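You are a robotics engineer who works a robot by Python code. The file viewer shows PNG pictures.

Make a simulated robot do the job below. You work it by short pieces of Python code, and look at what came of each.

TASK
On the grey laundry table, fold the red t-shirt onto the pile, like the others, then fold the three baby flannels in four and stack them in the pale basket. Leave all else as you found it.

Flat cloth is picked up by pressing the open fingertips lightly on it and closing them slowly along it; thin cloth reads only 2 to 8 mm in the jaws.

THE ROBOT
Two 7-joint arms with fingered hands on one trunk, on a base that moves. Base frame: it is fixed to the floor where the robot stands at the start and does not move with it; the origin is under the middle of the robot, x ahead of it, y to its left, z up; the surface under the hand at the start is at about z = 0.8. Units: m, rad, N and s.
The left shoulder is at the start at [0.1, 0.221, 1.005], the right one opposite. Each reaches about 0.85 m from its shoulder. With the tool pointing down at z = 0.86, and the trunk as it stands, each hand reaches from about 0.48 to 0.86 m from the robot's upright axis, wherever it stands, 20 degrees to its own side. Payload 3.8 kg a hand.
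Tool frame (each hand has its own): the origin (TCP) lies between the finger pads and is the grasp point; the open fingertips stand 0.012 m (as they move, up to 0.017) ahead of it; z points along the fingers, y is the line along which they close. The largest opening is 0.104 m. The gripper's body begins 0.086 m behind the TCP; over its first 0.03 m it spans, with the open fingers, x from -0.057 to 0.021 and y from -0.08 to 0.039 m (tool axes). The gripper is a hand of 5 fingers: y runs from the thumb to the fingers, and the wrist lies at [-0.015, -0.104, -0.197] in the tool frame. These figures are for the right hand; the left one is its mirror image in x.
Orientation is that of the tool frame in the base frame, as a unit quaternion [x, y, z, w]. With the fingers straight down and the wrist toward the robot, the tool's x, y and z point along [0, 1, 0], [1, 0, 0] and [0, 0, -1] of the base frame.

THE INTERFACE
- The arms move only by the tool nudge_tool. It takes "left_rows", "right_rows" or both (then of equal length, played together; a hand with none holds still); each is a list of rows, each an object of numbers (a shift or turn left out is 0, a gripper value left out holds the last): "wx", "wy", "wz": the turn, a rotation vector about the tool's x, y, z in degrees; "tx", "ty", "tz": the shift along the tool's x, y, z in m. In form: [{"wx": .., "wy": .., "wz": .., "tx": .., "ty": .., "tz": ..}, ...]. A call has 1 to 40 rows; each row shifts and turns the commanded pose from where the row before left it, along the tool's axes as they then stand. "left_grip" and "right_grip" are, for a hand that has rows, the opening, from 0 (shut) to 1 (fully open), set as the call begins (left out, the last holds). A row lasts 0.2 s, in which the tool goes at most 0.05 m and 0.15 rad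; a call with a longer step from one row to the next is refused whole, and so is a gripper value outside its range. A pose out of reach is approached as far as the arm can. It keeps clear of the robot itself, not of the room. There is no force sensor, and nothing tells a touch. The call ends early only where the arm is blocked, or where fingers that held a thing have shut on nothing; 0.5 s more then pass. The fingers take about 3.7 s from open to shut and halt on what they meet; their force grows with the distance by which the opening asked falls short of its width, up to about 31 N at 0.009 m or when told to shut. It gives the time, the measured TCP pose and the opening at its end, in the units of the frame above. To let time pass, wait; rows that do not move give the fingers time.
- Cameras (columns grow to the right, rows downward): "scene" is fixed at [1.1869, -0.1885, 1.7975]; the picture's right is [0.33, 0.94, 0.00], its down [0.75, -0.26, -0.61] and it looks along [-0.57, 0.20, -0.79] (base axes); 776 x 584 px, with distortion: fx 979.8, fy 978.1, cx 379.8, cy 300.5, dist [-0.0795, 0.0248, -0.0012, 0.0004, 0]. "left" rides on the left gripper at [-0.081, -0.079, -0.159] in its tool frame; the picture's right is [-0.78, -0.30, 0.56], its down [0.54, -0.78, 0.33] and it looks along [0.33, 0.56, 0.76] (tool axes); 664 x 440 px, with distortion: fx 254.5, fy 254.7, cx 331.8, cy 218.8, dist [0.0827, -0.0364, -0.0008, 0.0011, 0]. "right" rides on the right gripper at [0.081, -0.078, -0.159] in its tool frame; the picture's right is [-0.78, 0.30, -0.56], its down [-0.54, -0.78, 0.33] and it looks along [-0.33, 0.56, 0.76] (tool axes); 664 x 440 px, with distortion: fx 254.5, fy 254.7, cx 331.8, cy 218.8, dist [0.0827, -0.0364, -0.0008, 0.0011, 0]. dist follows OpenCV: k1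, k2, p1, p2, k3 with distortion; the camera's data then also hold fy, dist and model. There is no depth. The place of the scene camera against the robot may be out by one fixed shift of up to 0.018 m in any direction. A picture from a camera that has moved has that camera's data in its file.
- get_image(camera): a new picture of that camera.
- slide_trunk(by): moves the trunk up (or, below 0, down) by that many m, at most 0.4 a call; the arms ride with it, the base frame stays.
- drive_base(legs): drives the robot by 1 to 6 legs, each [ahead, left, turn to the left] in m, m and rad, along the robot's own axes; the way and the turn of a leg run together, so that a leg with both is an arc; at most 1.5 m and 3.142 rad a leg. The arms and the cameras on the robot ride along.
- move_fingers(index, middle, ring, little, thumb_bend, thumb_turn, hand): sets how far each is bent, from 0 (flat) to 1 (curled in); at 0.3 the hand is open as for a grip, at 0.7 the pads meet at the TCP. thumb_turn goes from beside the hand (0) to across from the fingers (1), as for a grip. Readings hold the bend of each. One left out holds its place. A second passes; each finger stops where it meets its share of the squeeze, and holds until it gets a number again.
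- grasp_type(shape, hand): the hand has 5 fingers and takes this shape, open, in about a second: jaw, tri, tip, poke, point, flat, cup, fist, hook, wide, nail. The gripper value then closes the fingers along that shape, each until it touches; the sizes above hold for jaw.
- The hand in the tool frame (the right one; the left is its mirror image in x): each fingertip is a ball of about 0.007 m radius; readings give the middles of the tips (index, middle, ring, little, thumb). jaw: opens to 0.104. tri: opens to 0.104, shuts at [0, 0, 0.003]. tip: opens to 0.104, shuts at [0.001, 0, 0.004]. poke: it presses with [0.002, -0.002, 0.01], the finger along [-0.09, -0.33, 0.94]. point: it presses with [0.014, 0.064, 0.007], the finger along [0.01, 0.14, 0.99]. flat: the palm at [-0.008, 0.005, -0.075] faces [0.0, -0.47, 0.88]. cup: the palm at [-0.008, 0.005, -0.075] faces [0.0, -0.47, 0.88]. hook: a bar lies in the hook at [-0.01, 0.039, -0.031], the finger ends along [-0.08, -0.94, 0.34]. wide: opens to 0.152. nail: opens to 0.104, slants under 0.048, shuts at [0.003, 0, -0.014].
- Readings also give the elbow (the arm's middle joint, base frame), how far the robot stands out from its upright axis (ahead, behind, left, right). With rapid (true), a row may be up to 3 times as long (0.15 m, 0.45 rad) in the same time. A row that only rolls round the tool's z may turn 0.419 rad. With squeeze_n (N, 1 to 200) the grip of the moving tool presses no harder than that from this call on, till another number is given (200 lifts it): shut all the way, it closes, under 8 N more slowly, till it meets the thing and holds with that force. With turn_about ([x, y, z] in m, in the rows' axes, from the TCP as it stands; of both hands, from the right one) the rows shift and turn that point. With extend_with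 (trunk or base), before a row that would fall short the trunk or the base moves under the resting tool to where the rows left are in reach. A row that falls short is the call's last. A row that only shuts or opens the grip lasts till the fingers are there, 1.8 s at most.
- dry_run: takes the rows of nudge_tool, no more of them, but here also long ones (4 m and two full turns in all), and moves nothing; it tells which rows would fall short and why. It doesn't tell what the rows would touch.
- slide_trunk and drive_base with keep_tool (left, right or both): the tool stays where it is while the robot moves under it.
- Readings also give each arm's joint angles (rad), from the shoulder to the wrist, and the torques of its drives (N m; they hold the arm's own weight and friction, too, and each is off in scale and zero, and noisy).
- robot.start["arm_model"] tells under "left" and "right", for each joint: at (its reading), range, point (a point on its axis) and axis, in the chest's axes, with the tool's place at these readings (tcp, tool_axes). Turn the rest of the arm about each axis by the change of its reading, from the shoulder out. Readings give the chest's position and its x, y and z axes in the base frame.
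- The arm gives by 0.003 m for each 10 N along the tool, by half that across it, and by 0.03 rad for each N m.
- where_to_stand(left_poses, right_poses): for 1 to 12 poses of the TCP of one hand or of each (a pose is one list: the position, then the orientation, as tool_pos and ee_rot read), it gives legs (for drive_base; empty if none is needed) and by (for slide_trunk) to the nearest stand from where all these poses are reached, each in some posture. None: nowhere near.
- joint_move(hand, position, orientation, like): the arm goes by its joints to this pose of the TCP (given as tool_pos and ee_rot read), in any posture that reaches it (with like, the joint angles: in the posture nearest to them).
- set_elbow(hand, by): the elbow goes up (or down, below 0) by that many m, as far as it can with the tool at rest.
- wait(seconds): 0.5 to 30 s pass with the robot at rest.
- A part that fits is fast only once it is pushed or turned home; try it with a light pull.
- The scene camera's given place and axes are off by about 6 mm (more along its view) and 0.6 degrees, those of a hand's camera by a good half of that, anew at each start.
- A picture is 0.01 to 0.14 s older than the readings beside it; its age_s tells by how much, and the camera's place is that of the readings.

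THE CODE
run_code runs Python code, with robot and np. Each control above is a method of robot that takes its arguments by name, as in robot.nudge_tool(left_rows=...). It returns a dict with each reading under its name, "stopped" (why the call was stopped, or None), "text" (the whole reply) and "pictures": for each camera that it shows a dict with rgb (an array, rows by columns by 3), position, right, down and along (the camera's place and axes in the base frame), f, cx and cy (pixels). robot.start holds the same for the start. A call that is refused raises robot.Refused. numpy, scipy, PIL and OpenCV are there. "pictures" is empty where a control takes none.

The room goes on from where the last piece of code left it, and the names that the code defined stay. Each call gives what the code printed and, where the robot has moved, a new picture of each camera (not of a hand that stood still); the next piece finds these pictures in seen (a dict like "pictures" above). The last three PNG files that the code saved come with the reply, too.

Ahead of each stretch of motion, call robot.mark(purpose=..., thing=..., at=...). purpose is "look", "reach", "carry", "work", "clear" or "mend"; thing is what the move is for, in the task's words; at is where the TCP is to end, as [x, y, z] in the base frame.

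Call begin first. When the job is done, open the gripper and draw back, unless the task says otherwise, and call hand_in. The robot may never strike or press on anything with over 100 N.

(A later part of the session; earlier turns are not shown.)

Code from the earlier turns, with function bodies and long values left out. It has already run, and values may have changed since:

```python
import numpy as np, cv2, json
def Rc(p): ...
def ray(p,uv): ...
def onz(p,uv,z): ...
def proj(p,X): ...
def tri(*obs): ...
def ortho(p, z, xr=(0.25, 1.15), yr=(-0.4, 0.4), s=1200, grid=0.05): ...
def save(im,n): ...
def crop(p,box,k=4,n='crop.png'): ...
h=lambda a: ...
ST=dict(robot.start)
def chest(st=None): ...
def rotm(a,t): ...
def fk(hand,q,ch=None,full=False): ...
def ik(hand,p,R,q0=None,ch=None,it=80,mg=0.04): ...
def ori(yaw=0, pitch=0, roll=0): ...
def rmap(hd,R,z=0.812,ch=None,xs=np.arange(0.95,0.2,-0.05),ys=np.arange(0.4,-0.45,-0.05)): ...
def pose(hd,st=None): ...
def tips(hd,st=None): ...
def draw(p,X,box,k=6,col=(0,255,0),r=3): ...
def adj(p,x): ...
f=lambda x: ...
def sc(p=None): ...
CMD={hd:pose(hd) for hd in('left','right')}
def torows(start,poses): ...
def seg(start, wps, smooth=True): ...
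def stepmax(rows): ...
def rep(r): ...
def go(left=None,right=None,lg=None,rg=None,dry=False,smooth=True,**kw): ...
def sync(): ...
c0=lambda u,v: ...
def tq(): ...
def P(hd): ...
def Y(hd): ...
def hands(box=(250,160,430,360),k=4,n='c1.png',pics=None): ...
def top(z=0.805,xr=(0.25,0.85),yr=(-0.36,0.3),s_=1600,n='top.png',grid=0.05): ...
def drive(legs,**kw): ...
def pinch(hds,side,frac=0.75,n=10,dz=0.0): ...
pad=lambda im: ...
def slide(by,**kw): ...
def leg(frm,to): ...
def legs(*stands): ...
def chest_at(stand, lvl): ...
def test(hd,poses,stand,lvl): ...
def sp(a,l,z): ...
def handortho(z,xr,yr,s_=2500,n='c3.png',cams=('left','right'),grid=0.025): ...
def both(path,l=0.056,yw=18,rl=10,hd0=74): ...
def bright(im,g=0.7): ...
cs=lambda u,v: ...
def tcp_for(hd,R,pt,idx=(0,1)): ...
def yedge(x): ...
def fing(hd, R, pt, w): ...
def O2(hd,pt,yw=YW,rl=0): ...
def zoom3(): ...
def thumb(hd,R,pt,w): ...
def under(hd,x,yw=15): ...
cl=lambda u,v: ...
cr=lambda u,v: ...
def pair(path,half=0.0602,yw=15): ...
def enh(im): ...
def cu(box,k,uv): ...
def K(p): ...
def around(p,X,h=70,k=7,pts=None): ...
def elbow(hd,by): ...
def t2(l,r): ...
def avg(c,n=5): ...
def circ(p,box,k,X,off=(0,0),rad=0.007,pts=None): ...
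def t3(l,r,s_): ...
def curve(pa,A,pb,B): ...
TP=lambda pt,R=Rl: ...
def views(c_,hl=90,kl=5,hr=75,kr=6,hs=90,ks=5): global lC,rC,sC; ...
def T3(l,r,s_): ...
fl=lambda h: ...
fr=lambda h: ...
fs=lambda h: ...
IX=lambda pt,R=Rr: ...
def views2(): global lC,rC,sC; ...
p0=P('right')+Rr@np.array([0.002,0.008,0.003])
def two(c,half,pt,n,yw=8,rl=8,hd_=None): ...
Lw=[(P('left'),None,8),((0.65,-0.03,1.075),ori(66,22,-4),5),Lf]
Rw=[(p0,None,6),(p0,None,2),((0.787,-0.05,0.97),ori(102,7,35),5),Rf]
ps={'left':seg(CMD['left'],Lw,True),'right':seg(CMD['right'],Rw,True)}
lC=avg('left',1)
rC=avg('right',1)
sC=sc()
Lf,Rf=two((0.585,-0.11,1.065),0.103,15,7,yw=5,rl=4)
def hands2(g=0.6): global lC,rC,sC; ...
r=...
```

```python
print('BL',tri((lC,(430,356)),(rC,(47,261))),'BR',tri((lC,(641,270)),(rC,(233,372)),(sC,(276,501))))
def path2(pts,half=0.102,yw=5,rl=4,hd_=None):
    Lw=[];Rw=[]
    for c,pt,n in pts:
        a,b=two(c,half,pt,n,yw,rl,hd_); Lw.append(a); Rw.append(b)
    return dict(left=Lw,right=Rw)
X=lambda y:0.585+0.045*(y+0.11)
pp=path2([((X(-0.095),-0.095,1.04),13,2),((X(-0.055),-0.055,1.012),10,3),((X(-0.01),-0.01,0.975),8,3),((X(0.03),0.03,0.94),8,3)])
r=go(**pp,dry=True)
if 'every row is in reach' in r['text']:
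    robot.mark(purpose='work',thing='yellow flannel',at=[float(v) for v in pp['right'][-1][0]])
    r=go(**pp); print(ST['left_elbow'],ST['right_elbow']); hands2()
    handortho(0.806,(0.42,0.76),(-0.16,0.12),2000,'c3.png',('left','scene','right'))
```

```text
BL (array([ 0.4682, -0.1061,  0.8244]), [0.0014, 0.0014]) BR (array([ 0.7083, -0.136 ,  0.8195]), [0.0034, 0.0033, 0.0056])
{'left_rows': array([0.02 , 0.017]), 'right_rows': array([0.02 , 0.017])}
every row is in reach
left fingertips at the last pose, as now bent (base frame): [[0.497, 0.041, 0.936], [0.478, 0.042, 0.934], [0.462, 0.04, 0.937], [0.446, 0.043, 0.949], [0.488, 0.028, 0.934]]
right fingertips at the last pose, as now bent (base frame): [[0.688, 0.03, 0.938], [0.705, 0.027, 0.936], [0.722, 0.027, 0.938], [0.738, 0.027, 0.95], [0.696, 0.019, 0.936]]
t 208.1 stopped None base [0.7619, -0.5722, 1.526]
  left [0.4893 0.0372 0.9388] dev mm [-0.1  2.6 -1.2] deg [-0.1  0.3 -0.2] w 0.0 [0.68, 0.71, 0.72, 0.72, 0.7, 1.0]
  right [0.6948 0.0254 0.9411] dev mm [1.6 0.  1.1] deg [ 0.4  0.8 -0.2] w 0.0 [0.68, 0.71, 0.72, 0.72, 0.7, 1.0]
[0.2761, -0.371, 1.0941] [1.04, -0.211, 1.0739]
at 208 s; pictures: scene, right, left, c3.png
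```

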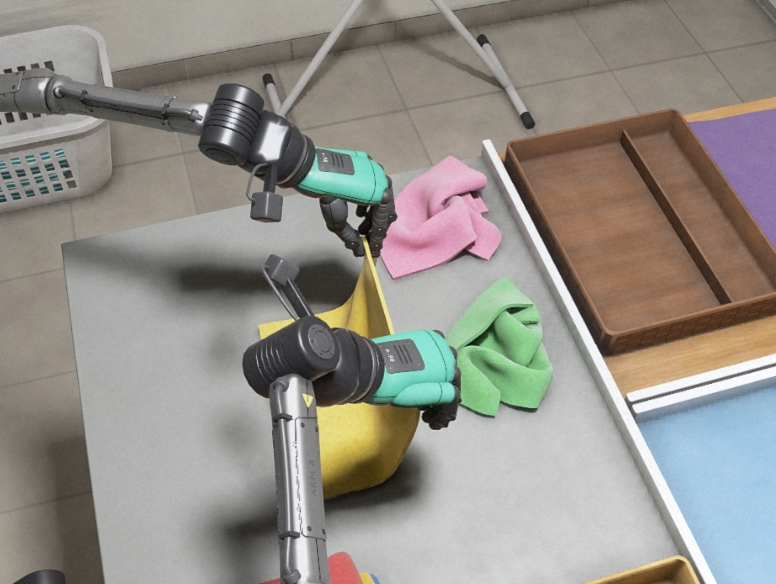

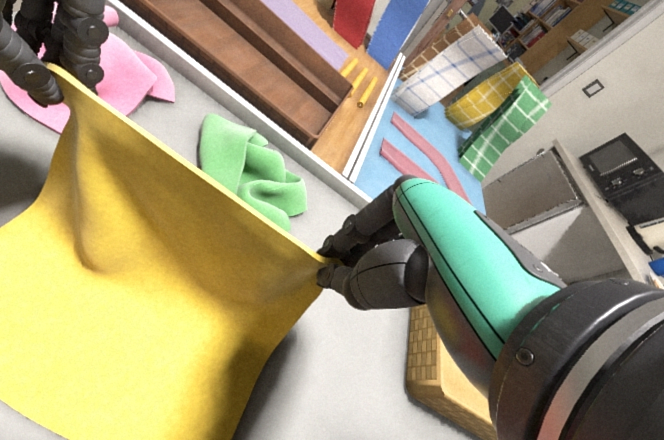

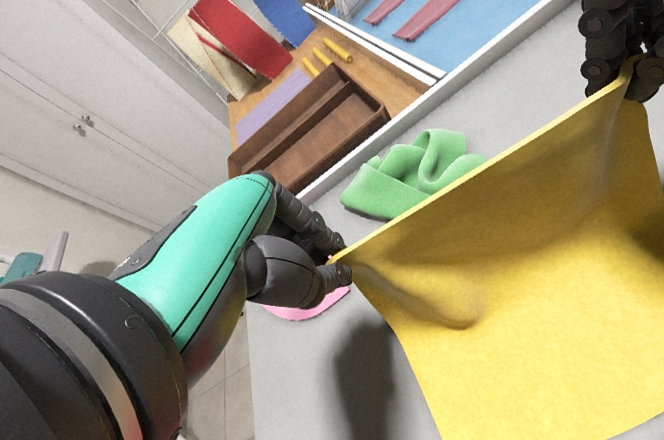

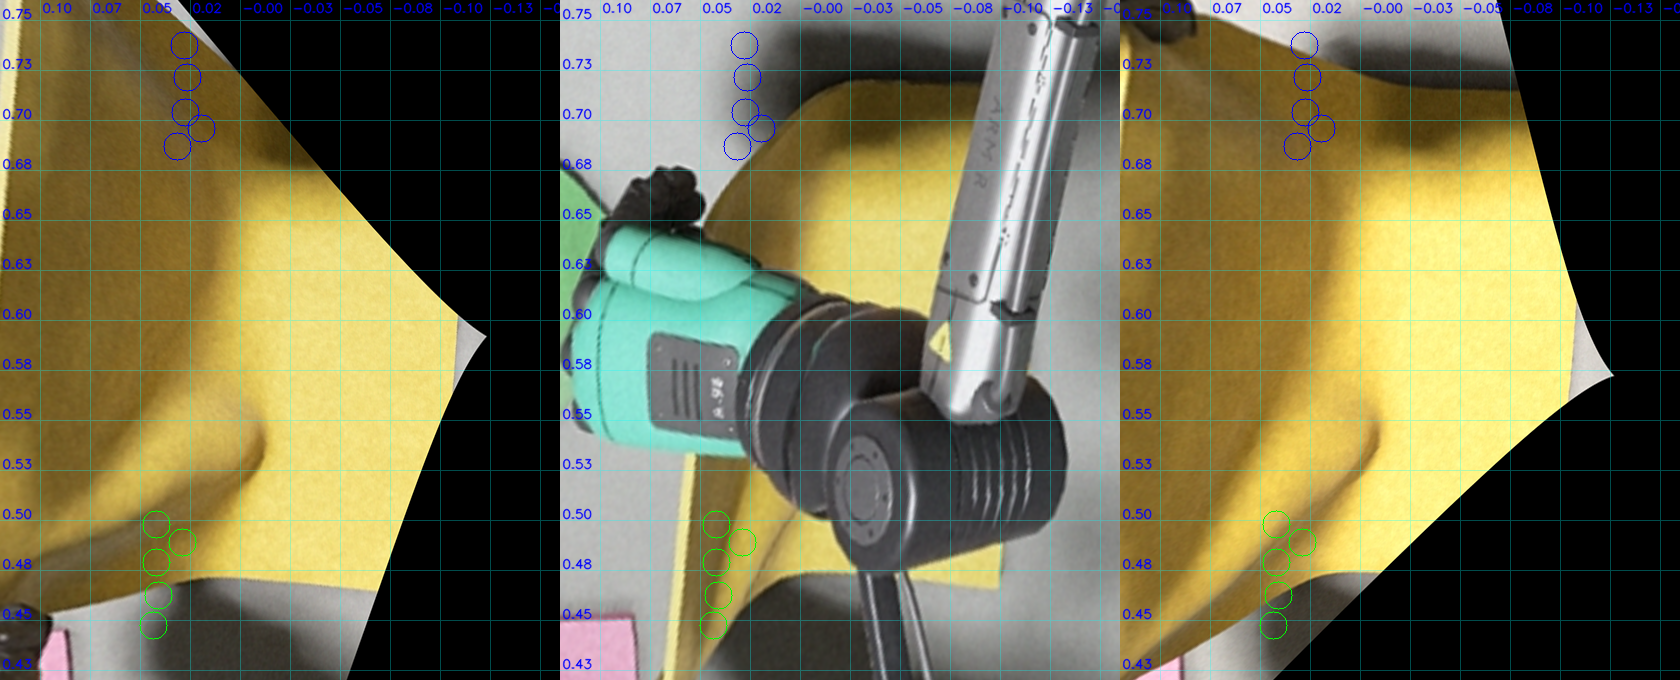

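```python
X=lambda y:0.591+0.06*(y+0.1)
pp=path2([((X(0.005),0.005,0.918),15,2),((X(-0.04),-0.04,0.888),25,3),((X(-0.072),-0.072,0.856),34,3),((X(-0.088),-0.088,0.834),40,3)],half=0.101,hd_=86.6)
r=go(**pp,dry=True)
if 'every row is in reach' in r['text']:
    robot.mark(purpose='work',thing='yellow flannel',at=[float(v) for v in pp['right'][-1][0]])
    r=go(**pp); print(ST['left_elbow'],ST['right_elbow']); hands2()
    top(0.81,(0.42,0.76),(-0.18,0.1),2600,'c3.png',0.025)
```

```text
{'left_rows': array([0.019, 0.061]), 'right_rows': array([0.019, 0.061])}
every row is in reach
left fingertips at the last pose, as now bent (base frame): [[0.498, -0.075, 0.833], [0.479, -0.073, 0.83], [0.464, -0.074, 0.831], [0.446, -0.078, 0.842], [0.489, -0.085, 0.825]]
right fingertips at the last pose, as now bent (base frame): [[0.685, -0.087, 0.835], [0.702, -0.089, 0.831], [0.72, -0.091, 0.832], [0.736, -0.097, 0.842], [0.694, -0.097, 0.827]]
t 210.8 stopped None base [0.7619, -0.5722, 1.526]
  left [ 0.4896 -0.08    0.8334] dev mm [-1.3  2.  -0.6] deg [-0.2 -0.1 -0.1] w 0.0 [0.68, 0.71, 0.72, 0.72, 0.7, 1.0]
  right [ 0.6932 -0.094   0.8344] dev mm [ 0.7 -0.   0.4] deg [ 0.3  0.7 -0.1] w 0.0 [0.67, 0.71, 0.72, 0.72, 0.7, 1.0]
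[0.2682, -0.5558, 0.9919] [1.0309, -0.211, 1.012]
at 211 s; pictures: scene, right, left, c3.png
```

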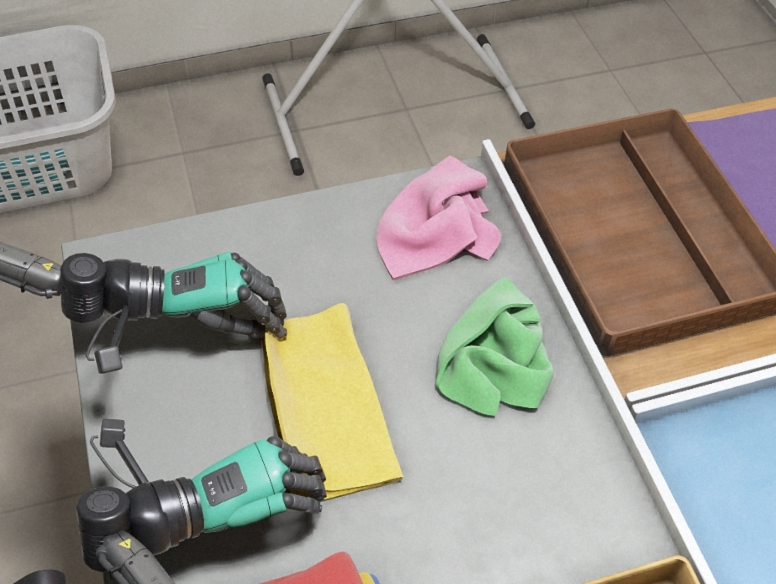

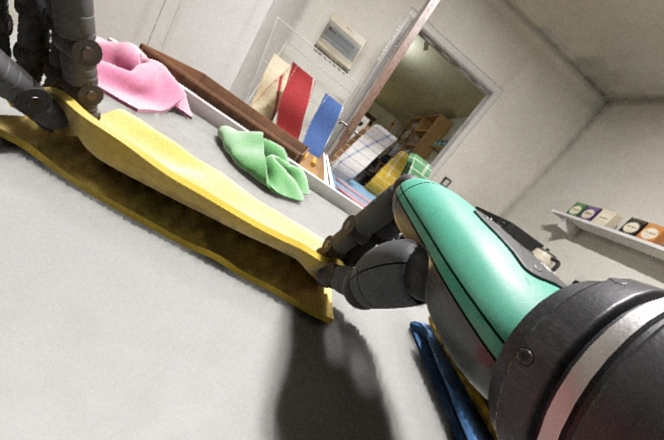

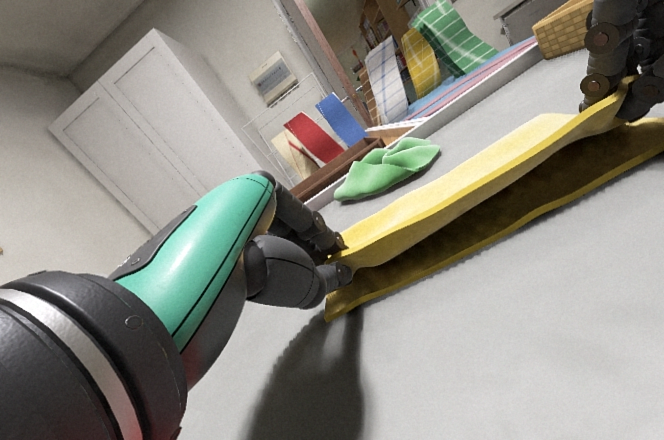

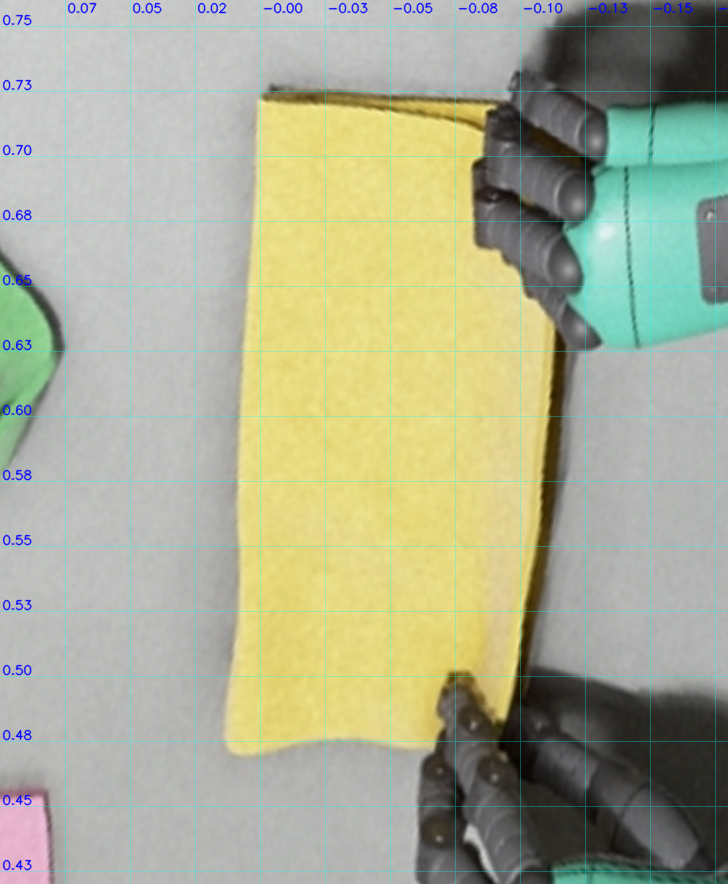

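```python
print(onz(lC,[(326,321)],0.803).round(4),onz(rC,[(332,321)],0.803).round(4))
a={}
for hd,sg in(('left',-1),('right',1)):
    p,R=CMD[hd]; u=np.array([sg*0.998,-sg*0.06,0]); b=np.array([-0.06,-0.998,0])
    p1=p+[0,0,-0.007]+0.001*b
    p2=p1+0.011*R[:,1]
    a[hd]=[(p1,R,2),(p2,R,4),(p2+0.026*b+0.010*u+[0,0,0.001],R,4),(p2+0.04*b+0.015*u+[0,0,0.035],R,2)]
r=go(left=a['left'][:1],right=a['right'][:1])
robot.mark(purpose='clear',thing='yellow flannel',at=[float(v) for v in a['right'][-1][0]])
r=go(left=a['left'][1:],right=a['right'][1:],lg=0.024/0.104,rg=0.024/0.104,smooth=False); print(ST['left_elbow'],ST['right_elbow'])
hands2(); s=top(0.81,(0.42,0.76),(-0.18,0.1),2600,'c3.png',0.025)
```

```text
[[ 0.4601 -0.0898  0.803 ]] [[ 0.7167 -0.1085  0.803 ]]
t 211.8 stopped None base [0.7619, -0.5722, 1.526]
  left [ 0.49   -0.0809  0.8262] dev mm [-0.8  2.1 -0.8] deg [-0.2 -0.1 -0.1] w 0.0 [0.68, 0.71, 0.72, 0.72, 0.7, 1.0]
  right [ 0.6927 -0.0946  0.8279] dev mm [0.2 0.4 0.9] deg [ 0.3  0.7 -0.1] w 0.0 [0.67, 0.71, 0.72, 0.72, 0.7, 1.0]
t 214.0 stopped None base [0.7619, -0.5722, 1.526]
  left [ 0.4769 -0.1023  0.8464] dev mm [  2.2  11.4 -22.7] deg [-0.   0.4 -0.1] w 0.0248 [0.61, 0.61, 0.6, 0.61, 0.61, 1.0]
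  right [ 0.7036 -0.1199  0.8526] dev mm [ -1.2   7.5 -16.5] deg [ 0.3  0.7 -0. ] w 0.0256 [0.61, 0.6, 0.61, 0.61, 0.6, 1.0]
[0.2708, -0.581, 1.024] [1.036, -0.2108, 1.0178]
at 214 s; pictures: scene, right, left, c3.png
```

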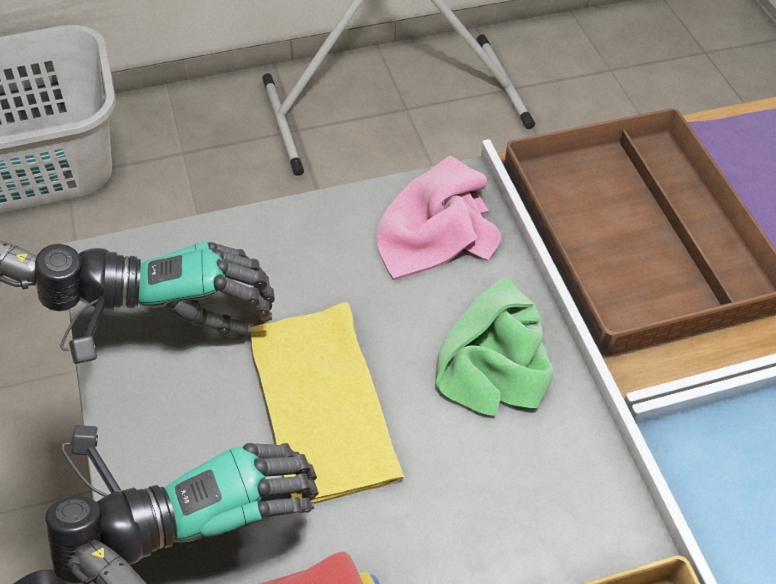

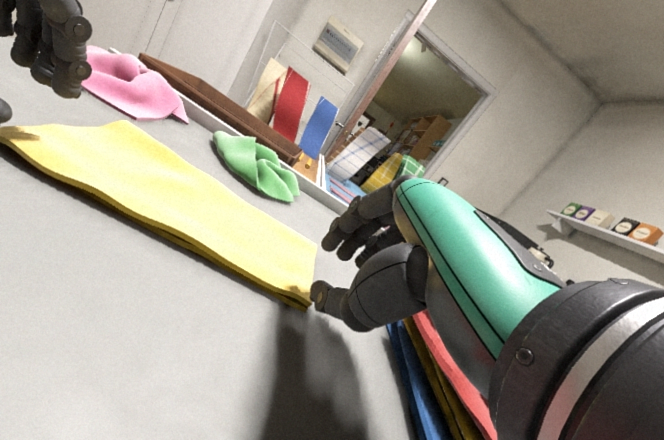

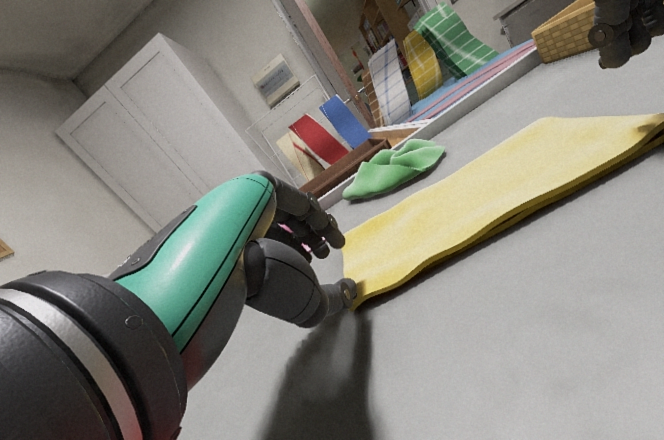

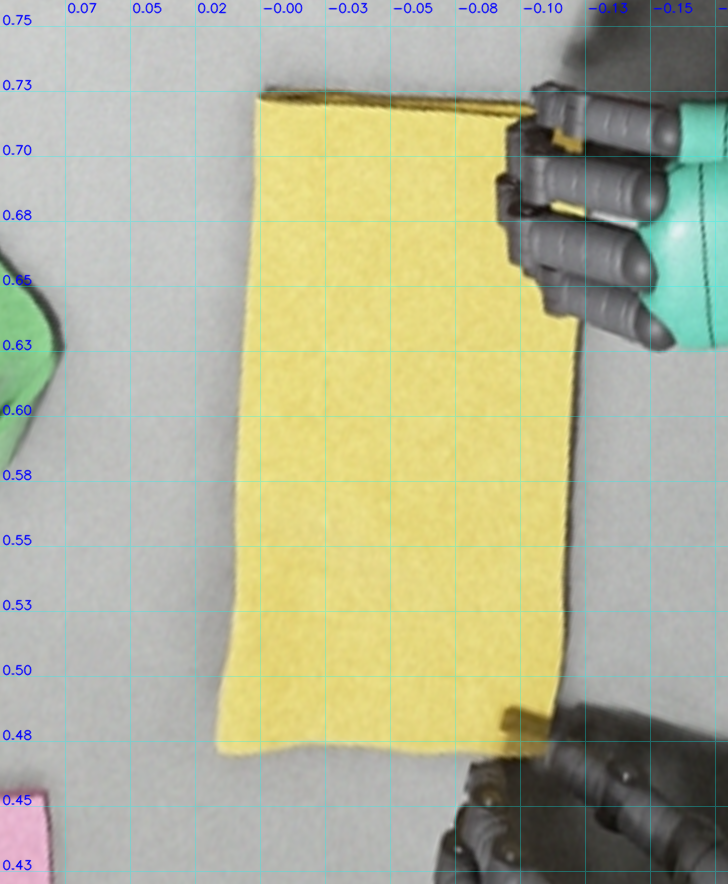

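```python
Rc_=ori(177,0,0)
Rw=[((0.675,-0.10,0.895),ori(125,22,2),6),((0.596,-0.058,0.862),Rc_,8)]
r=go(right=Rw,dry=True)
if 'every row is in reach' in r['text']:
    robot.mark(purpose='reach',thing='yellow flannel',at=[0.596,-0.058,0.817])
    r=go(right=Rw,rg=0.038/0.104); print(ST['left_elbow'],ST['right_elbow'],ST['right_joint angles'])
    handortho(0.811,(0.44,0.76),(-0.16,0.05),2600,'c3.png',('left','scene','right'))
```

```text
{'right_rows': array([0.016, 0.122])}
every row is in reach
right fingertips at the last pose, as now bent (base frame): [[0.575, -0.055, 0.843], [0.575, -0.038, 0.844], [0.576, -0.021, 0.848], [0.575, -0.006, 0.86], [0.614, -0.051, 0.844]]
t 217.2 stopped None base [0.7619, -0.5722, 1.526]
  left [ 0.4766 -0.1023  0.8462] dev mm [  1.9  11.4 -22.9] deg [-0.   0.3 -0.2] w 0.0248 [0.61, 0.61, 0.6, 0.61, 0.61, 1.0]
  right [ 0.5942 -0.0509  0.8468] dev mm [ -1.8   7.1 -15.2] deg [0.  0.6 0.1] w 0.0389 [0.56, 0.55, 0.55, 0.56, 0.55, 1.0]
[0.2708, -0.581, 1.024] [0.9859, -0.2059, 1.0739] [1.913, 0.054, -1.717, 1.244, 2.004, -0.866, -0.511]
at 217 s; pictures: scene, right, c3.png
```

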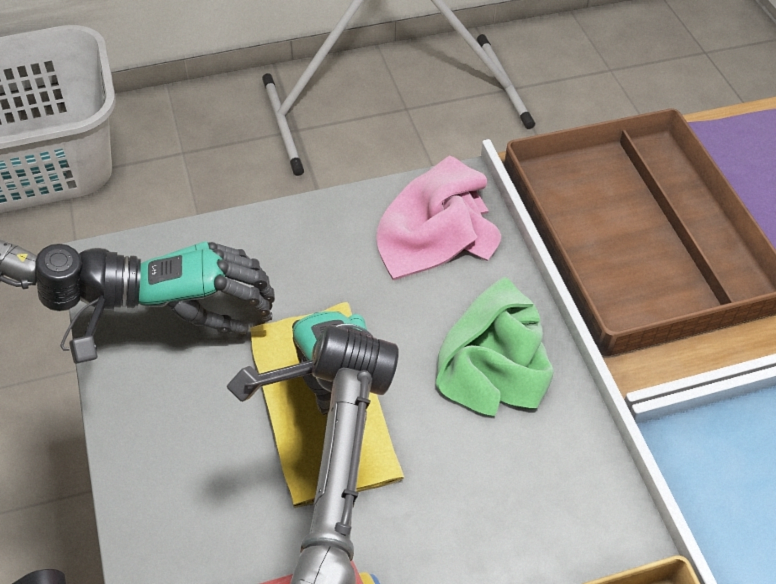

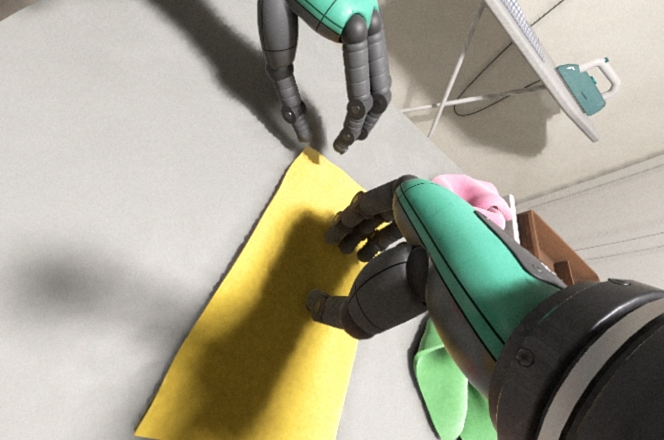

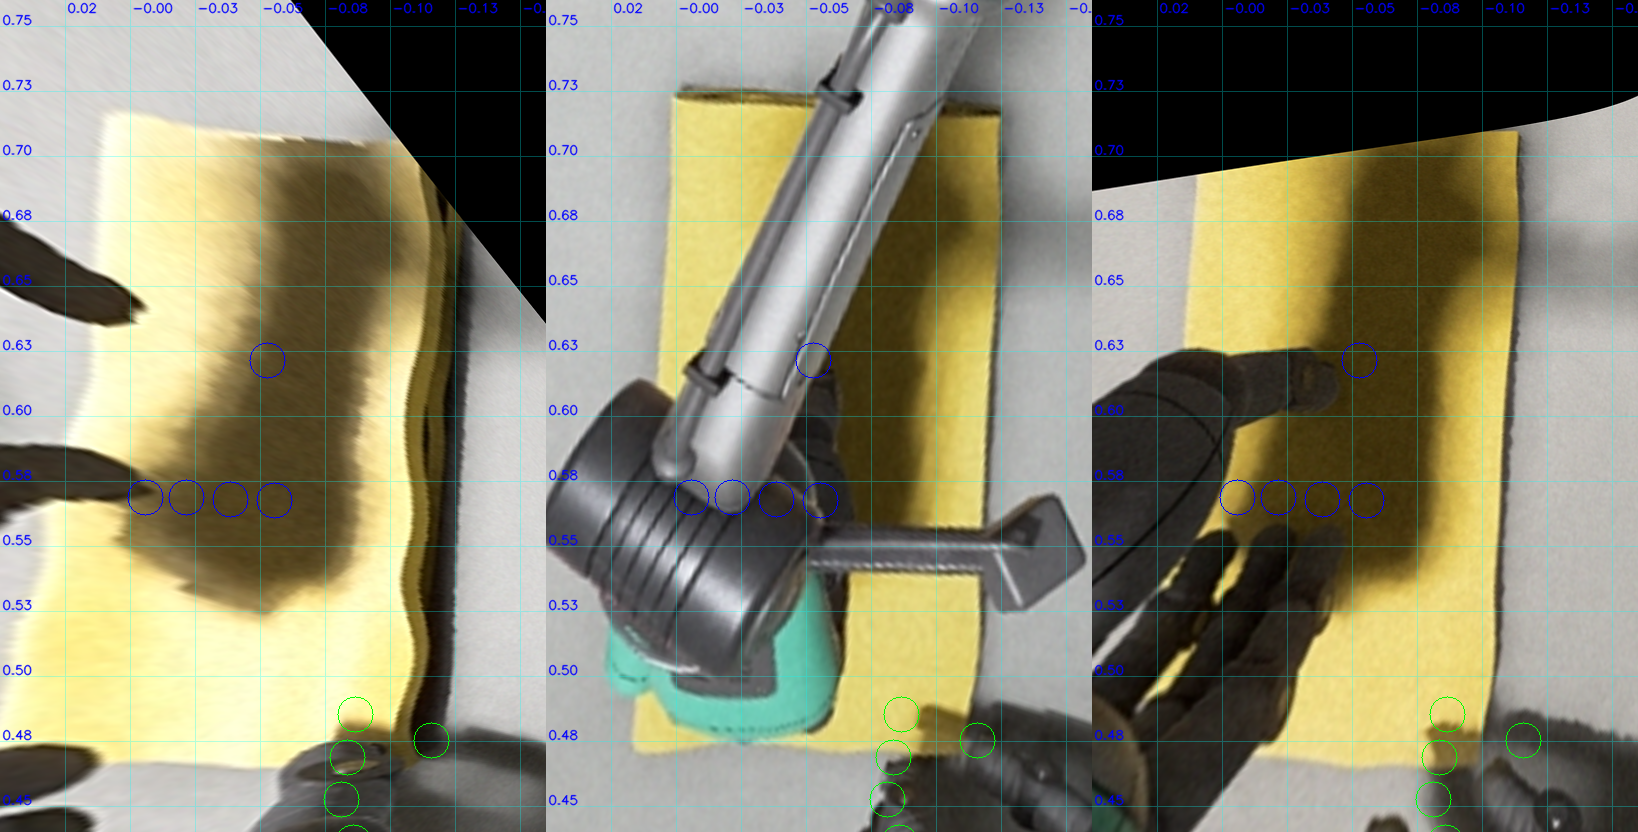

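```python
sync()
_go=go
def go(*a,**k):
    r=_go(*a,**k)
    if not k.get('dry'):
        odd=[kk for kk in r if 'reach' in kk or 'short' in kk]
        if odd: print('!!',{kk:r[kk] for kk in odd}); sync()
    return r
Rc_=ori(176.5,0,0)
r=go(right=[((0.589,-0.049,0.826),Rc_,2),((0.589,-0.049,0.8175),Rc_,2)]); tq(); print(tips('right').round(4))
hands2(0.7)
```

```text
t 218.4 stopped None base [0.7619, -0.5722, 1.526]
  left [ 0.4768 -0.1027  0.8464] dev mm [ 0.2 -0.4  0.2] deg [0. 0. 0.] w 0.0248 [0.61, 0.61, 0.6, 0.61, 0.61, 1.0]
  right [ 0.5888 -0.0485  0.8216] dev mm [-0.2  0.5  4.1] deg [ 0.1  0.4 -0.1] w 0.0394 [0.56, 0.56, 0.55, 0.56, 0.54, 1.0]
    left [2.55, -1.28, 5.43, 3.27, -0.34, -0.09, 0.03] tipz [0.8492 0.8482 0.8497 0.8622 0.8237]
    right [14.46, 0.32, 4.46, -0.86, -0.03, 0.08, -0.1] tipz [0.8107 0.8111 0.815  0.8266 0.8116]
[[ 0.5637 -0.0528  0.8177]
 [ 0.5628 -0.0357  0.8181]
 [ 0.5635 -0.0191  0.822 ]
 [ 0.5639 -0.0032  0.8336]
 [ 0.6158 -0.0508  0.8186]]
at 218 s; pictures: scene, right
```

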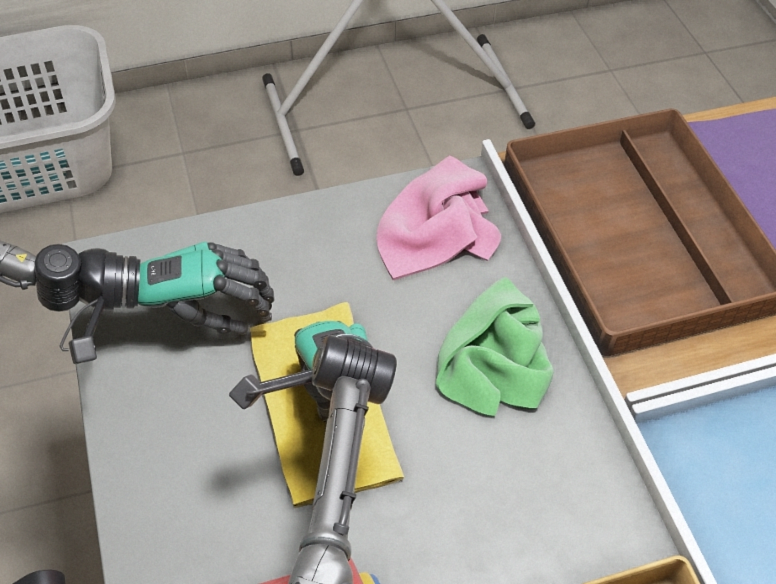

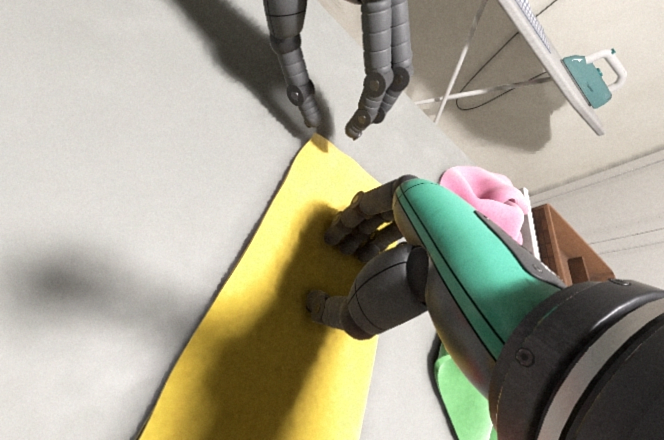

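```python
robot.mark(purpose='work',thing='yellow flannel',at=[0.589,-0.049,0.95])
r=go(right=[(P('right'),None,10)],rg=0); tq(); hands2(0.6)
```

```text
t 222.5 stopped None base [0.7619, -0.5722, 1.526]
  left [ 0.4768 -0.1027  0.8467] dev mm [ 0.2 -0.4  0.5] deg [0. 0. 0.] w 0.0248 [0.61, 0.61, 0.6, 0.61, 0.61, 1.0]
  right [ 0.5889 -0.0481  0.8225] dev mm [-0.1  0.9  5. ] deg [ 0.3  0.3 -0.2] w 0.0 [0.7, 0.71, 0.72, 0.72, 0.65, 1.0]
    left [2.29, -0.68, 5.25, 3.16, -0.36, -0.14, 0.02] tipz [0.8495 0.8485 0.85   0.8625 0.824 ]
    right [12.81, -0.32, 3.92, -0.32, 0.11, -0.14, -0.12] tipz [0.8121 0.8115 0.8147 0.8276 0.8129]
at 223 s; pictures: scene, right
```

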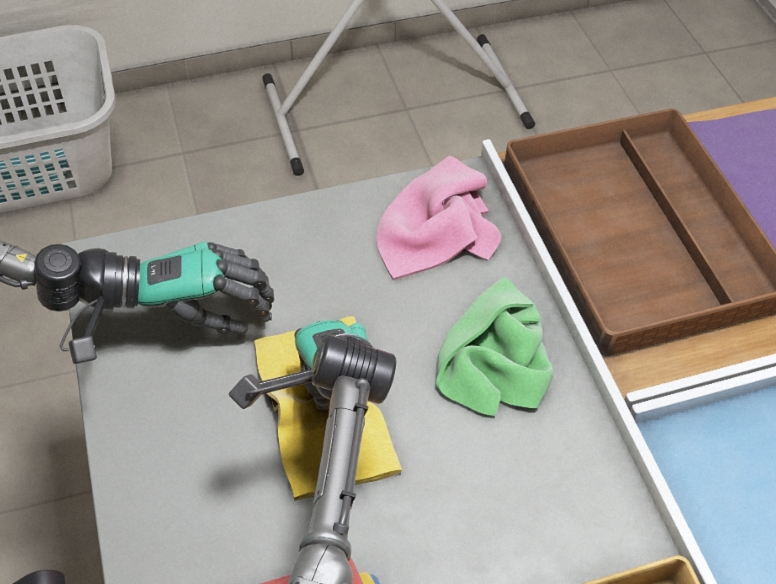

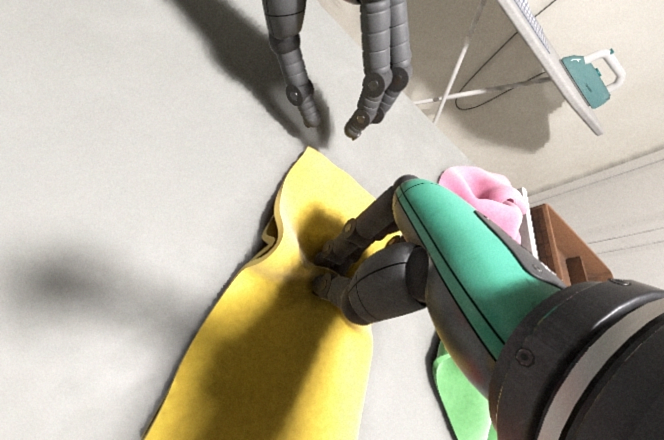

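```python
save(np.hstack([bright(crop(lC,(400,60,640,260),5,None),0.6)]),'c1.png'); save(bright(crop(rC,(230,160,410,340),6,None),0.55),'c2.png')
top(0.811,(0.44,0.76),(-0.16,0.05),2600,'c3.png',0.025); print(ST['right_fingertips'])
```

```text
[[0.0066, 0.002, 0.0034], [-0.0087, 0.0032, 0.0041], [-0.0276, -0.0008, 0.0009], [-0.043, 0.0023, -0.0119], [-0.0002, -0.0151, 0.0025]]
at 223 s; pictures: c1.png, c2.png, c3.png
```

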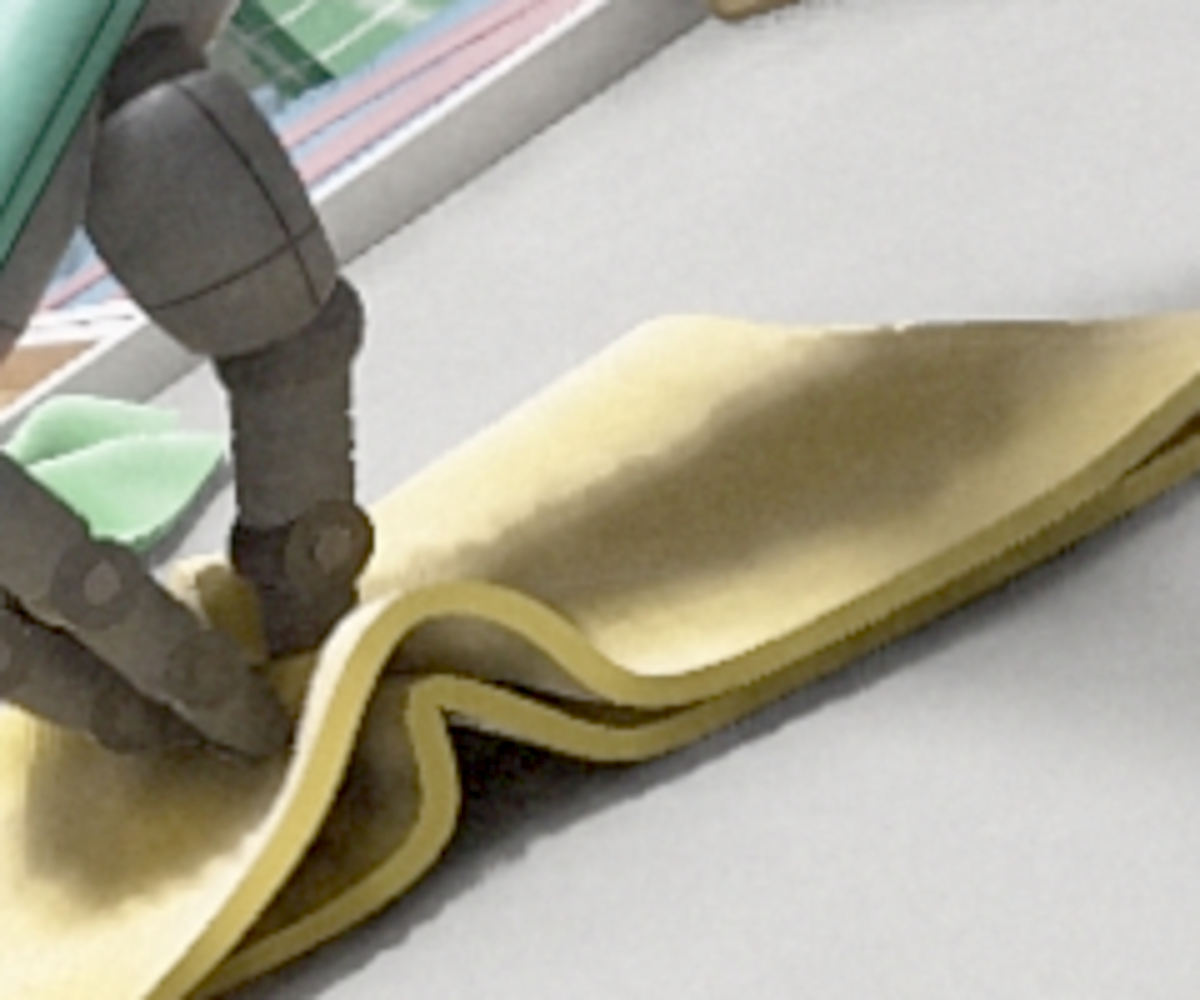

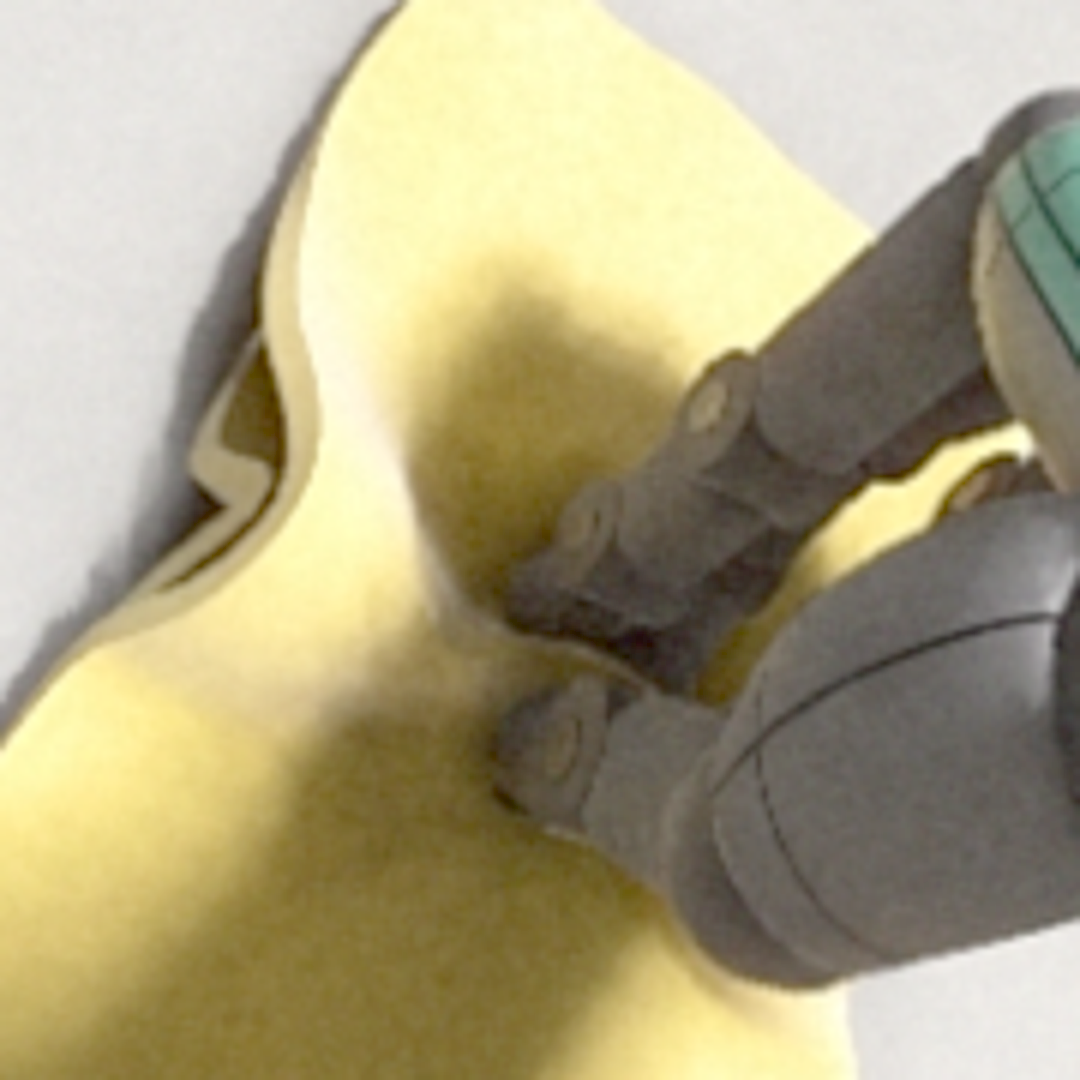

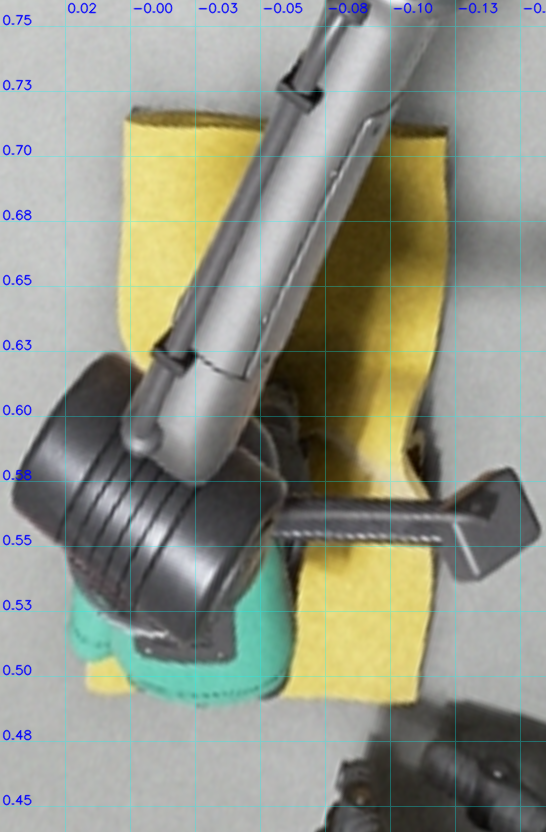

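```python
r=go(right=[(P('right')+[0,0,0.05],None,4)]); print(ST['right_fingertips']); hands2(0.6)
save(bright(crop(lC,(340,20,664,290),4,None),0.6),'c1.png')
```

```text
t 223.7 stopped None base [0.7619, -0.5722, 1.526]
  left [ 0.4765 -0.1023  0.8465] dev mm [-0.1  0.   0.3] deg [0. 0. 0.] w 0.0248 [0.61, 0.61, 0.6, 0.61, 0.61, 1.0]
  right [ 0.5892 -0.0486  0.8679] dev mm [0.2 0.4 0.4] deg [ 0.1  0.2 -0.1] w 0.0 [0.7, 0.71, 0.71, 0.72, 0.65, 1.0]
[[0.0066, 0.002, 0.0034], [-0.0087, 0.0032, 0.0041], [-0.0276, -0.0008, 0.0009], [-0.043, 0.0023, -0.0119], [-0.0002, -0.0151, 0.0025]]
at 224 s; pictures: scene, right, c1.png
```

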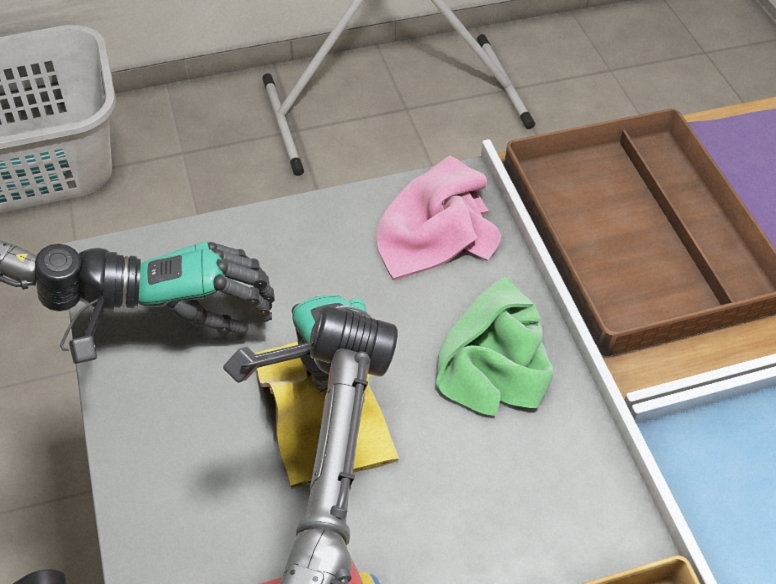

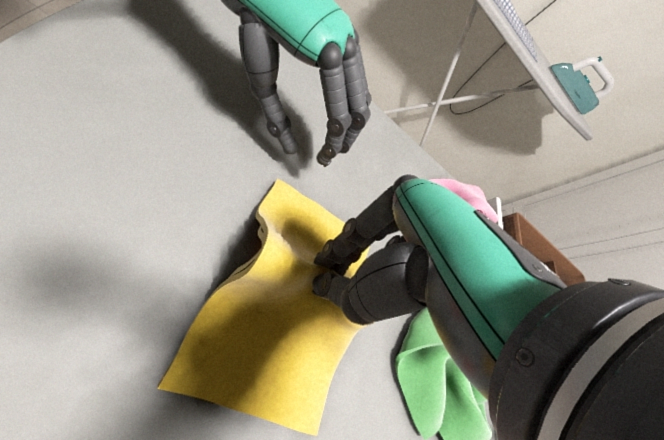

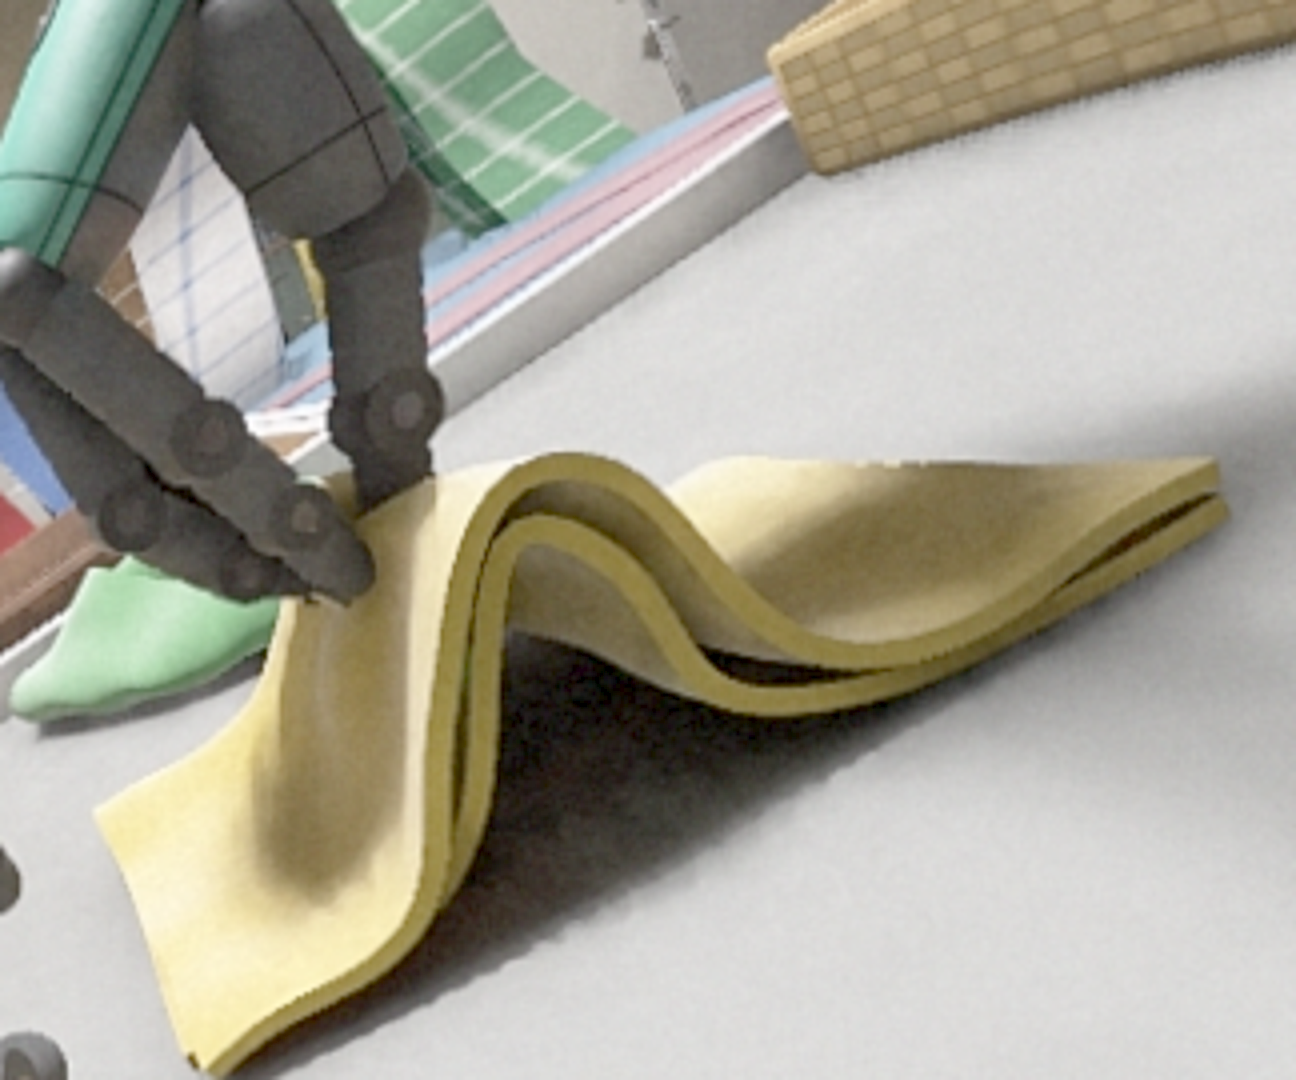

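```python
r=go(right=[((0.592,-0.048,0.93),Rc_,3),((0.605,-0.04,0.97),ori(172,0,0),3)]); hands2(0.6)
save(bright(crop(lC,(300,0,664,290),4,None),0.6),'c1.png')
```

```text
t 225.5 stopped None base [0.7619, -0.5722, 1.526]
  left [ 0.4769 -0.1023  0.8463] dev mm [0.3 0.  0.1] deg [0. 0. 0.] w 0.0248 [0.61, 0.61, 0.6, 0.61, 0.61, 1.0]
  right [ 0.6061 -0.0388  0.9702] dev mm [1.1 1.2 0.2] deg [ 0.3  0.1 -0.2] w 0.0 [0.7, 0.71, 0.71, 0.72, 0.65, 1.0]
at 226 s; pictures: scene, right, c1.png
```

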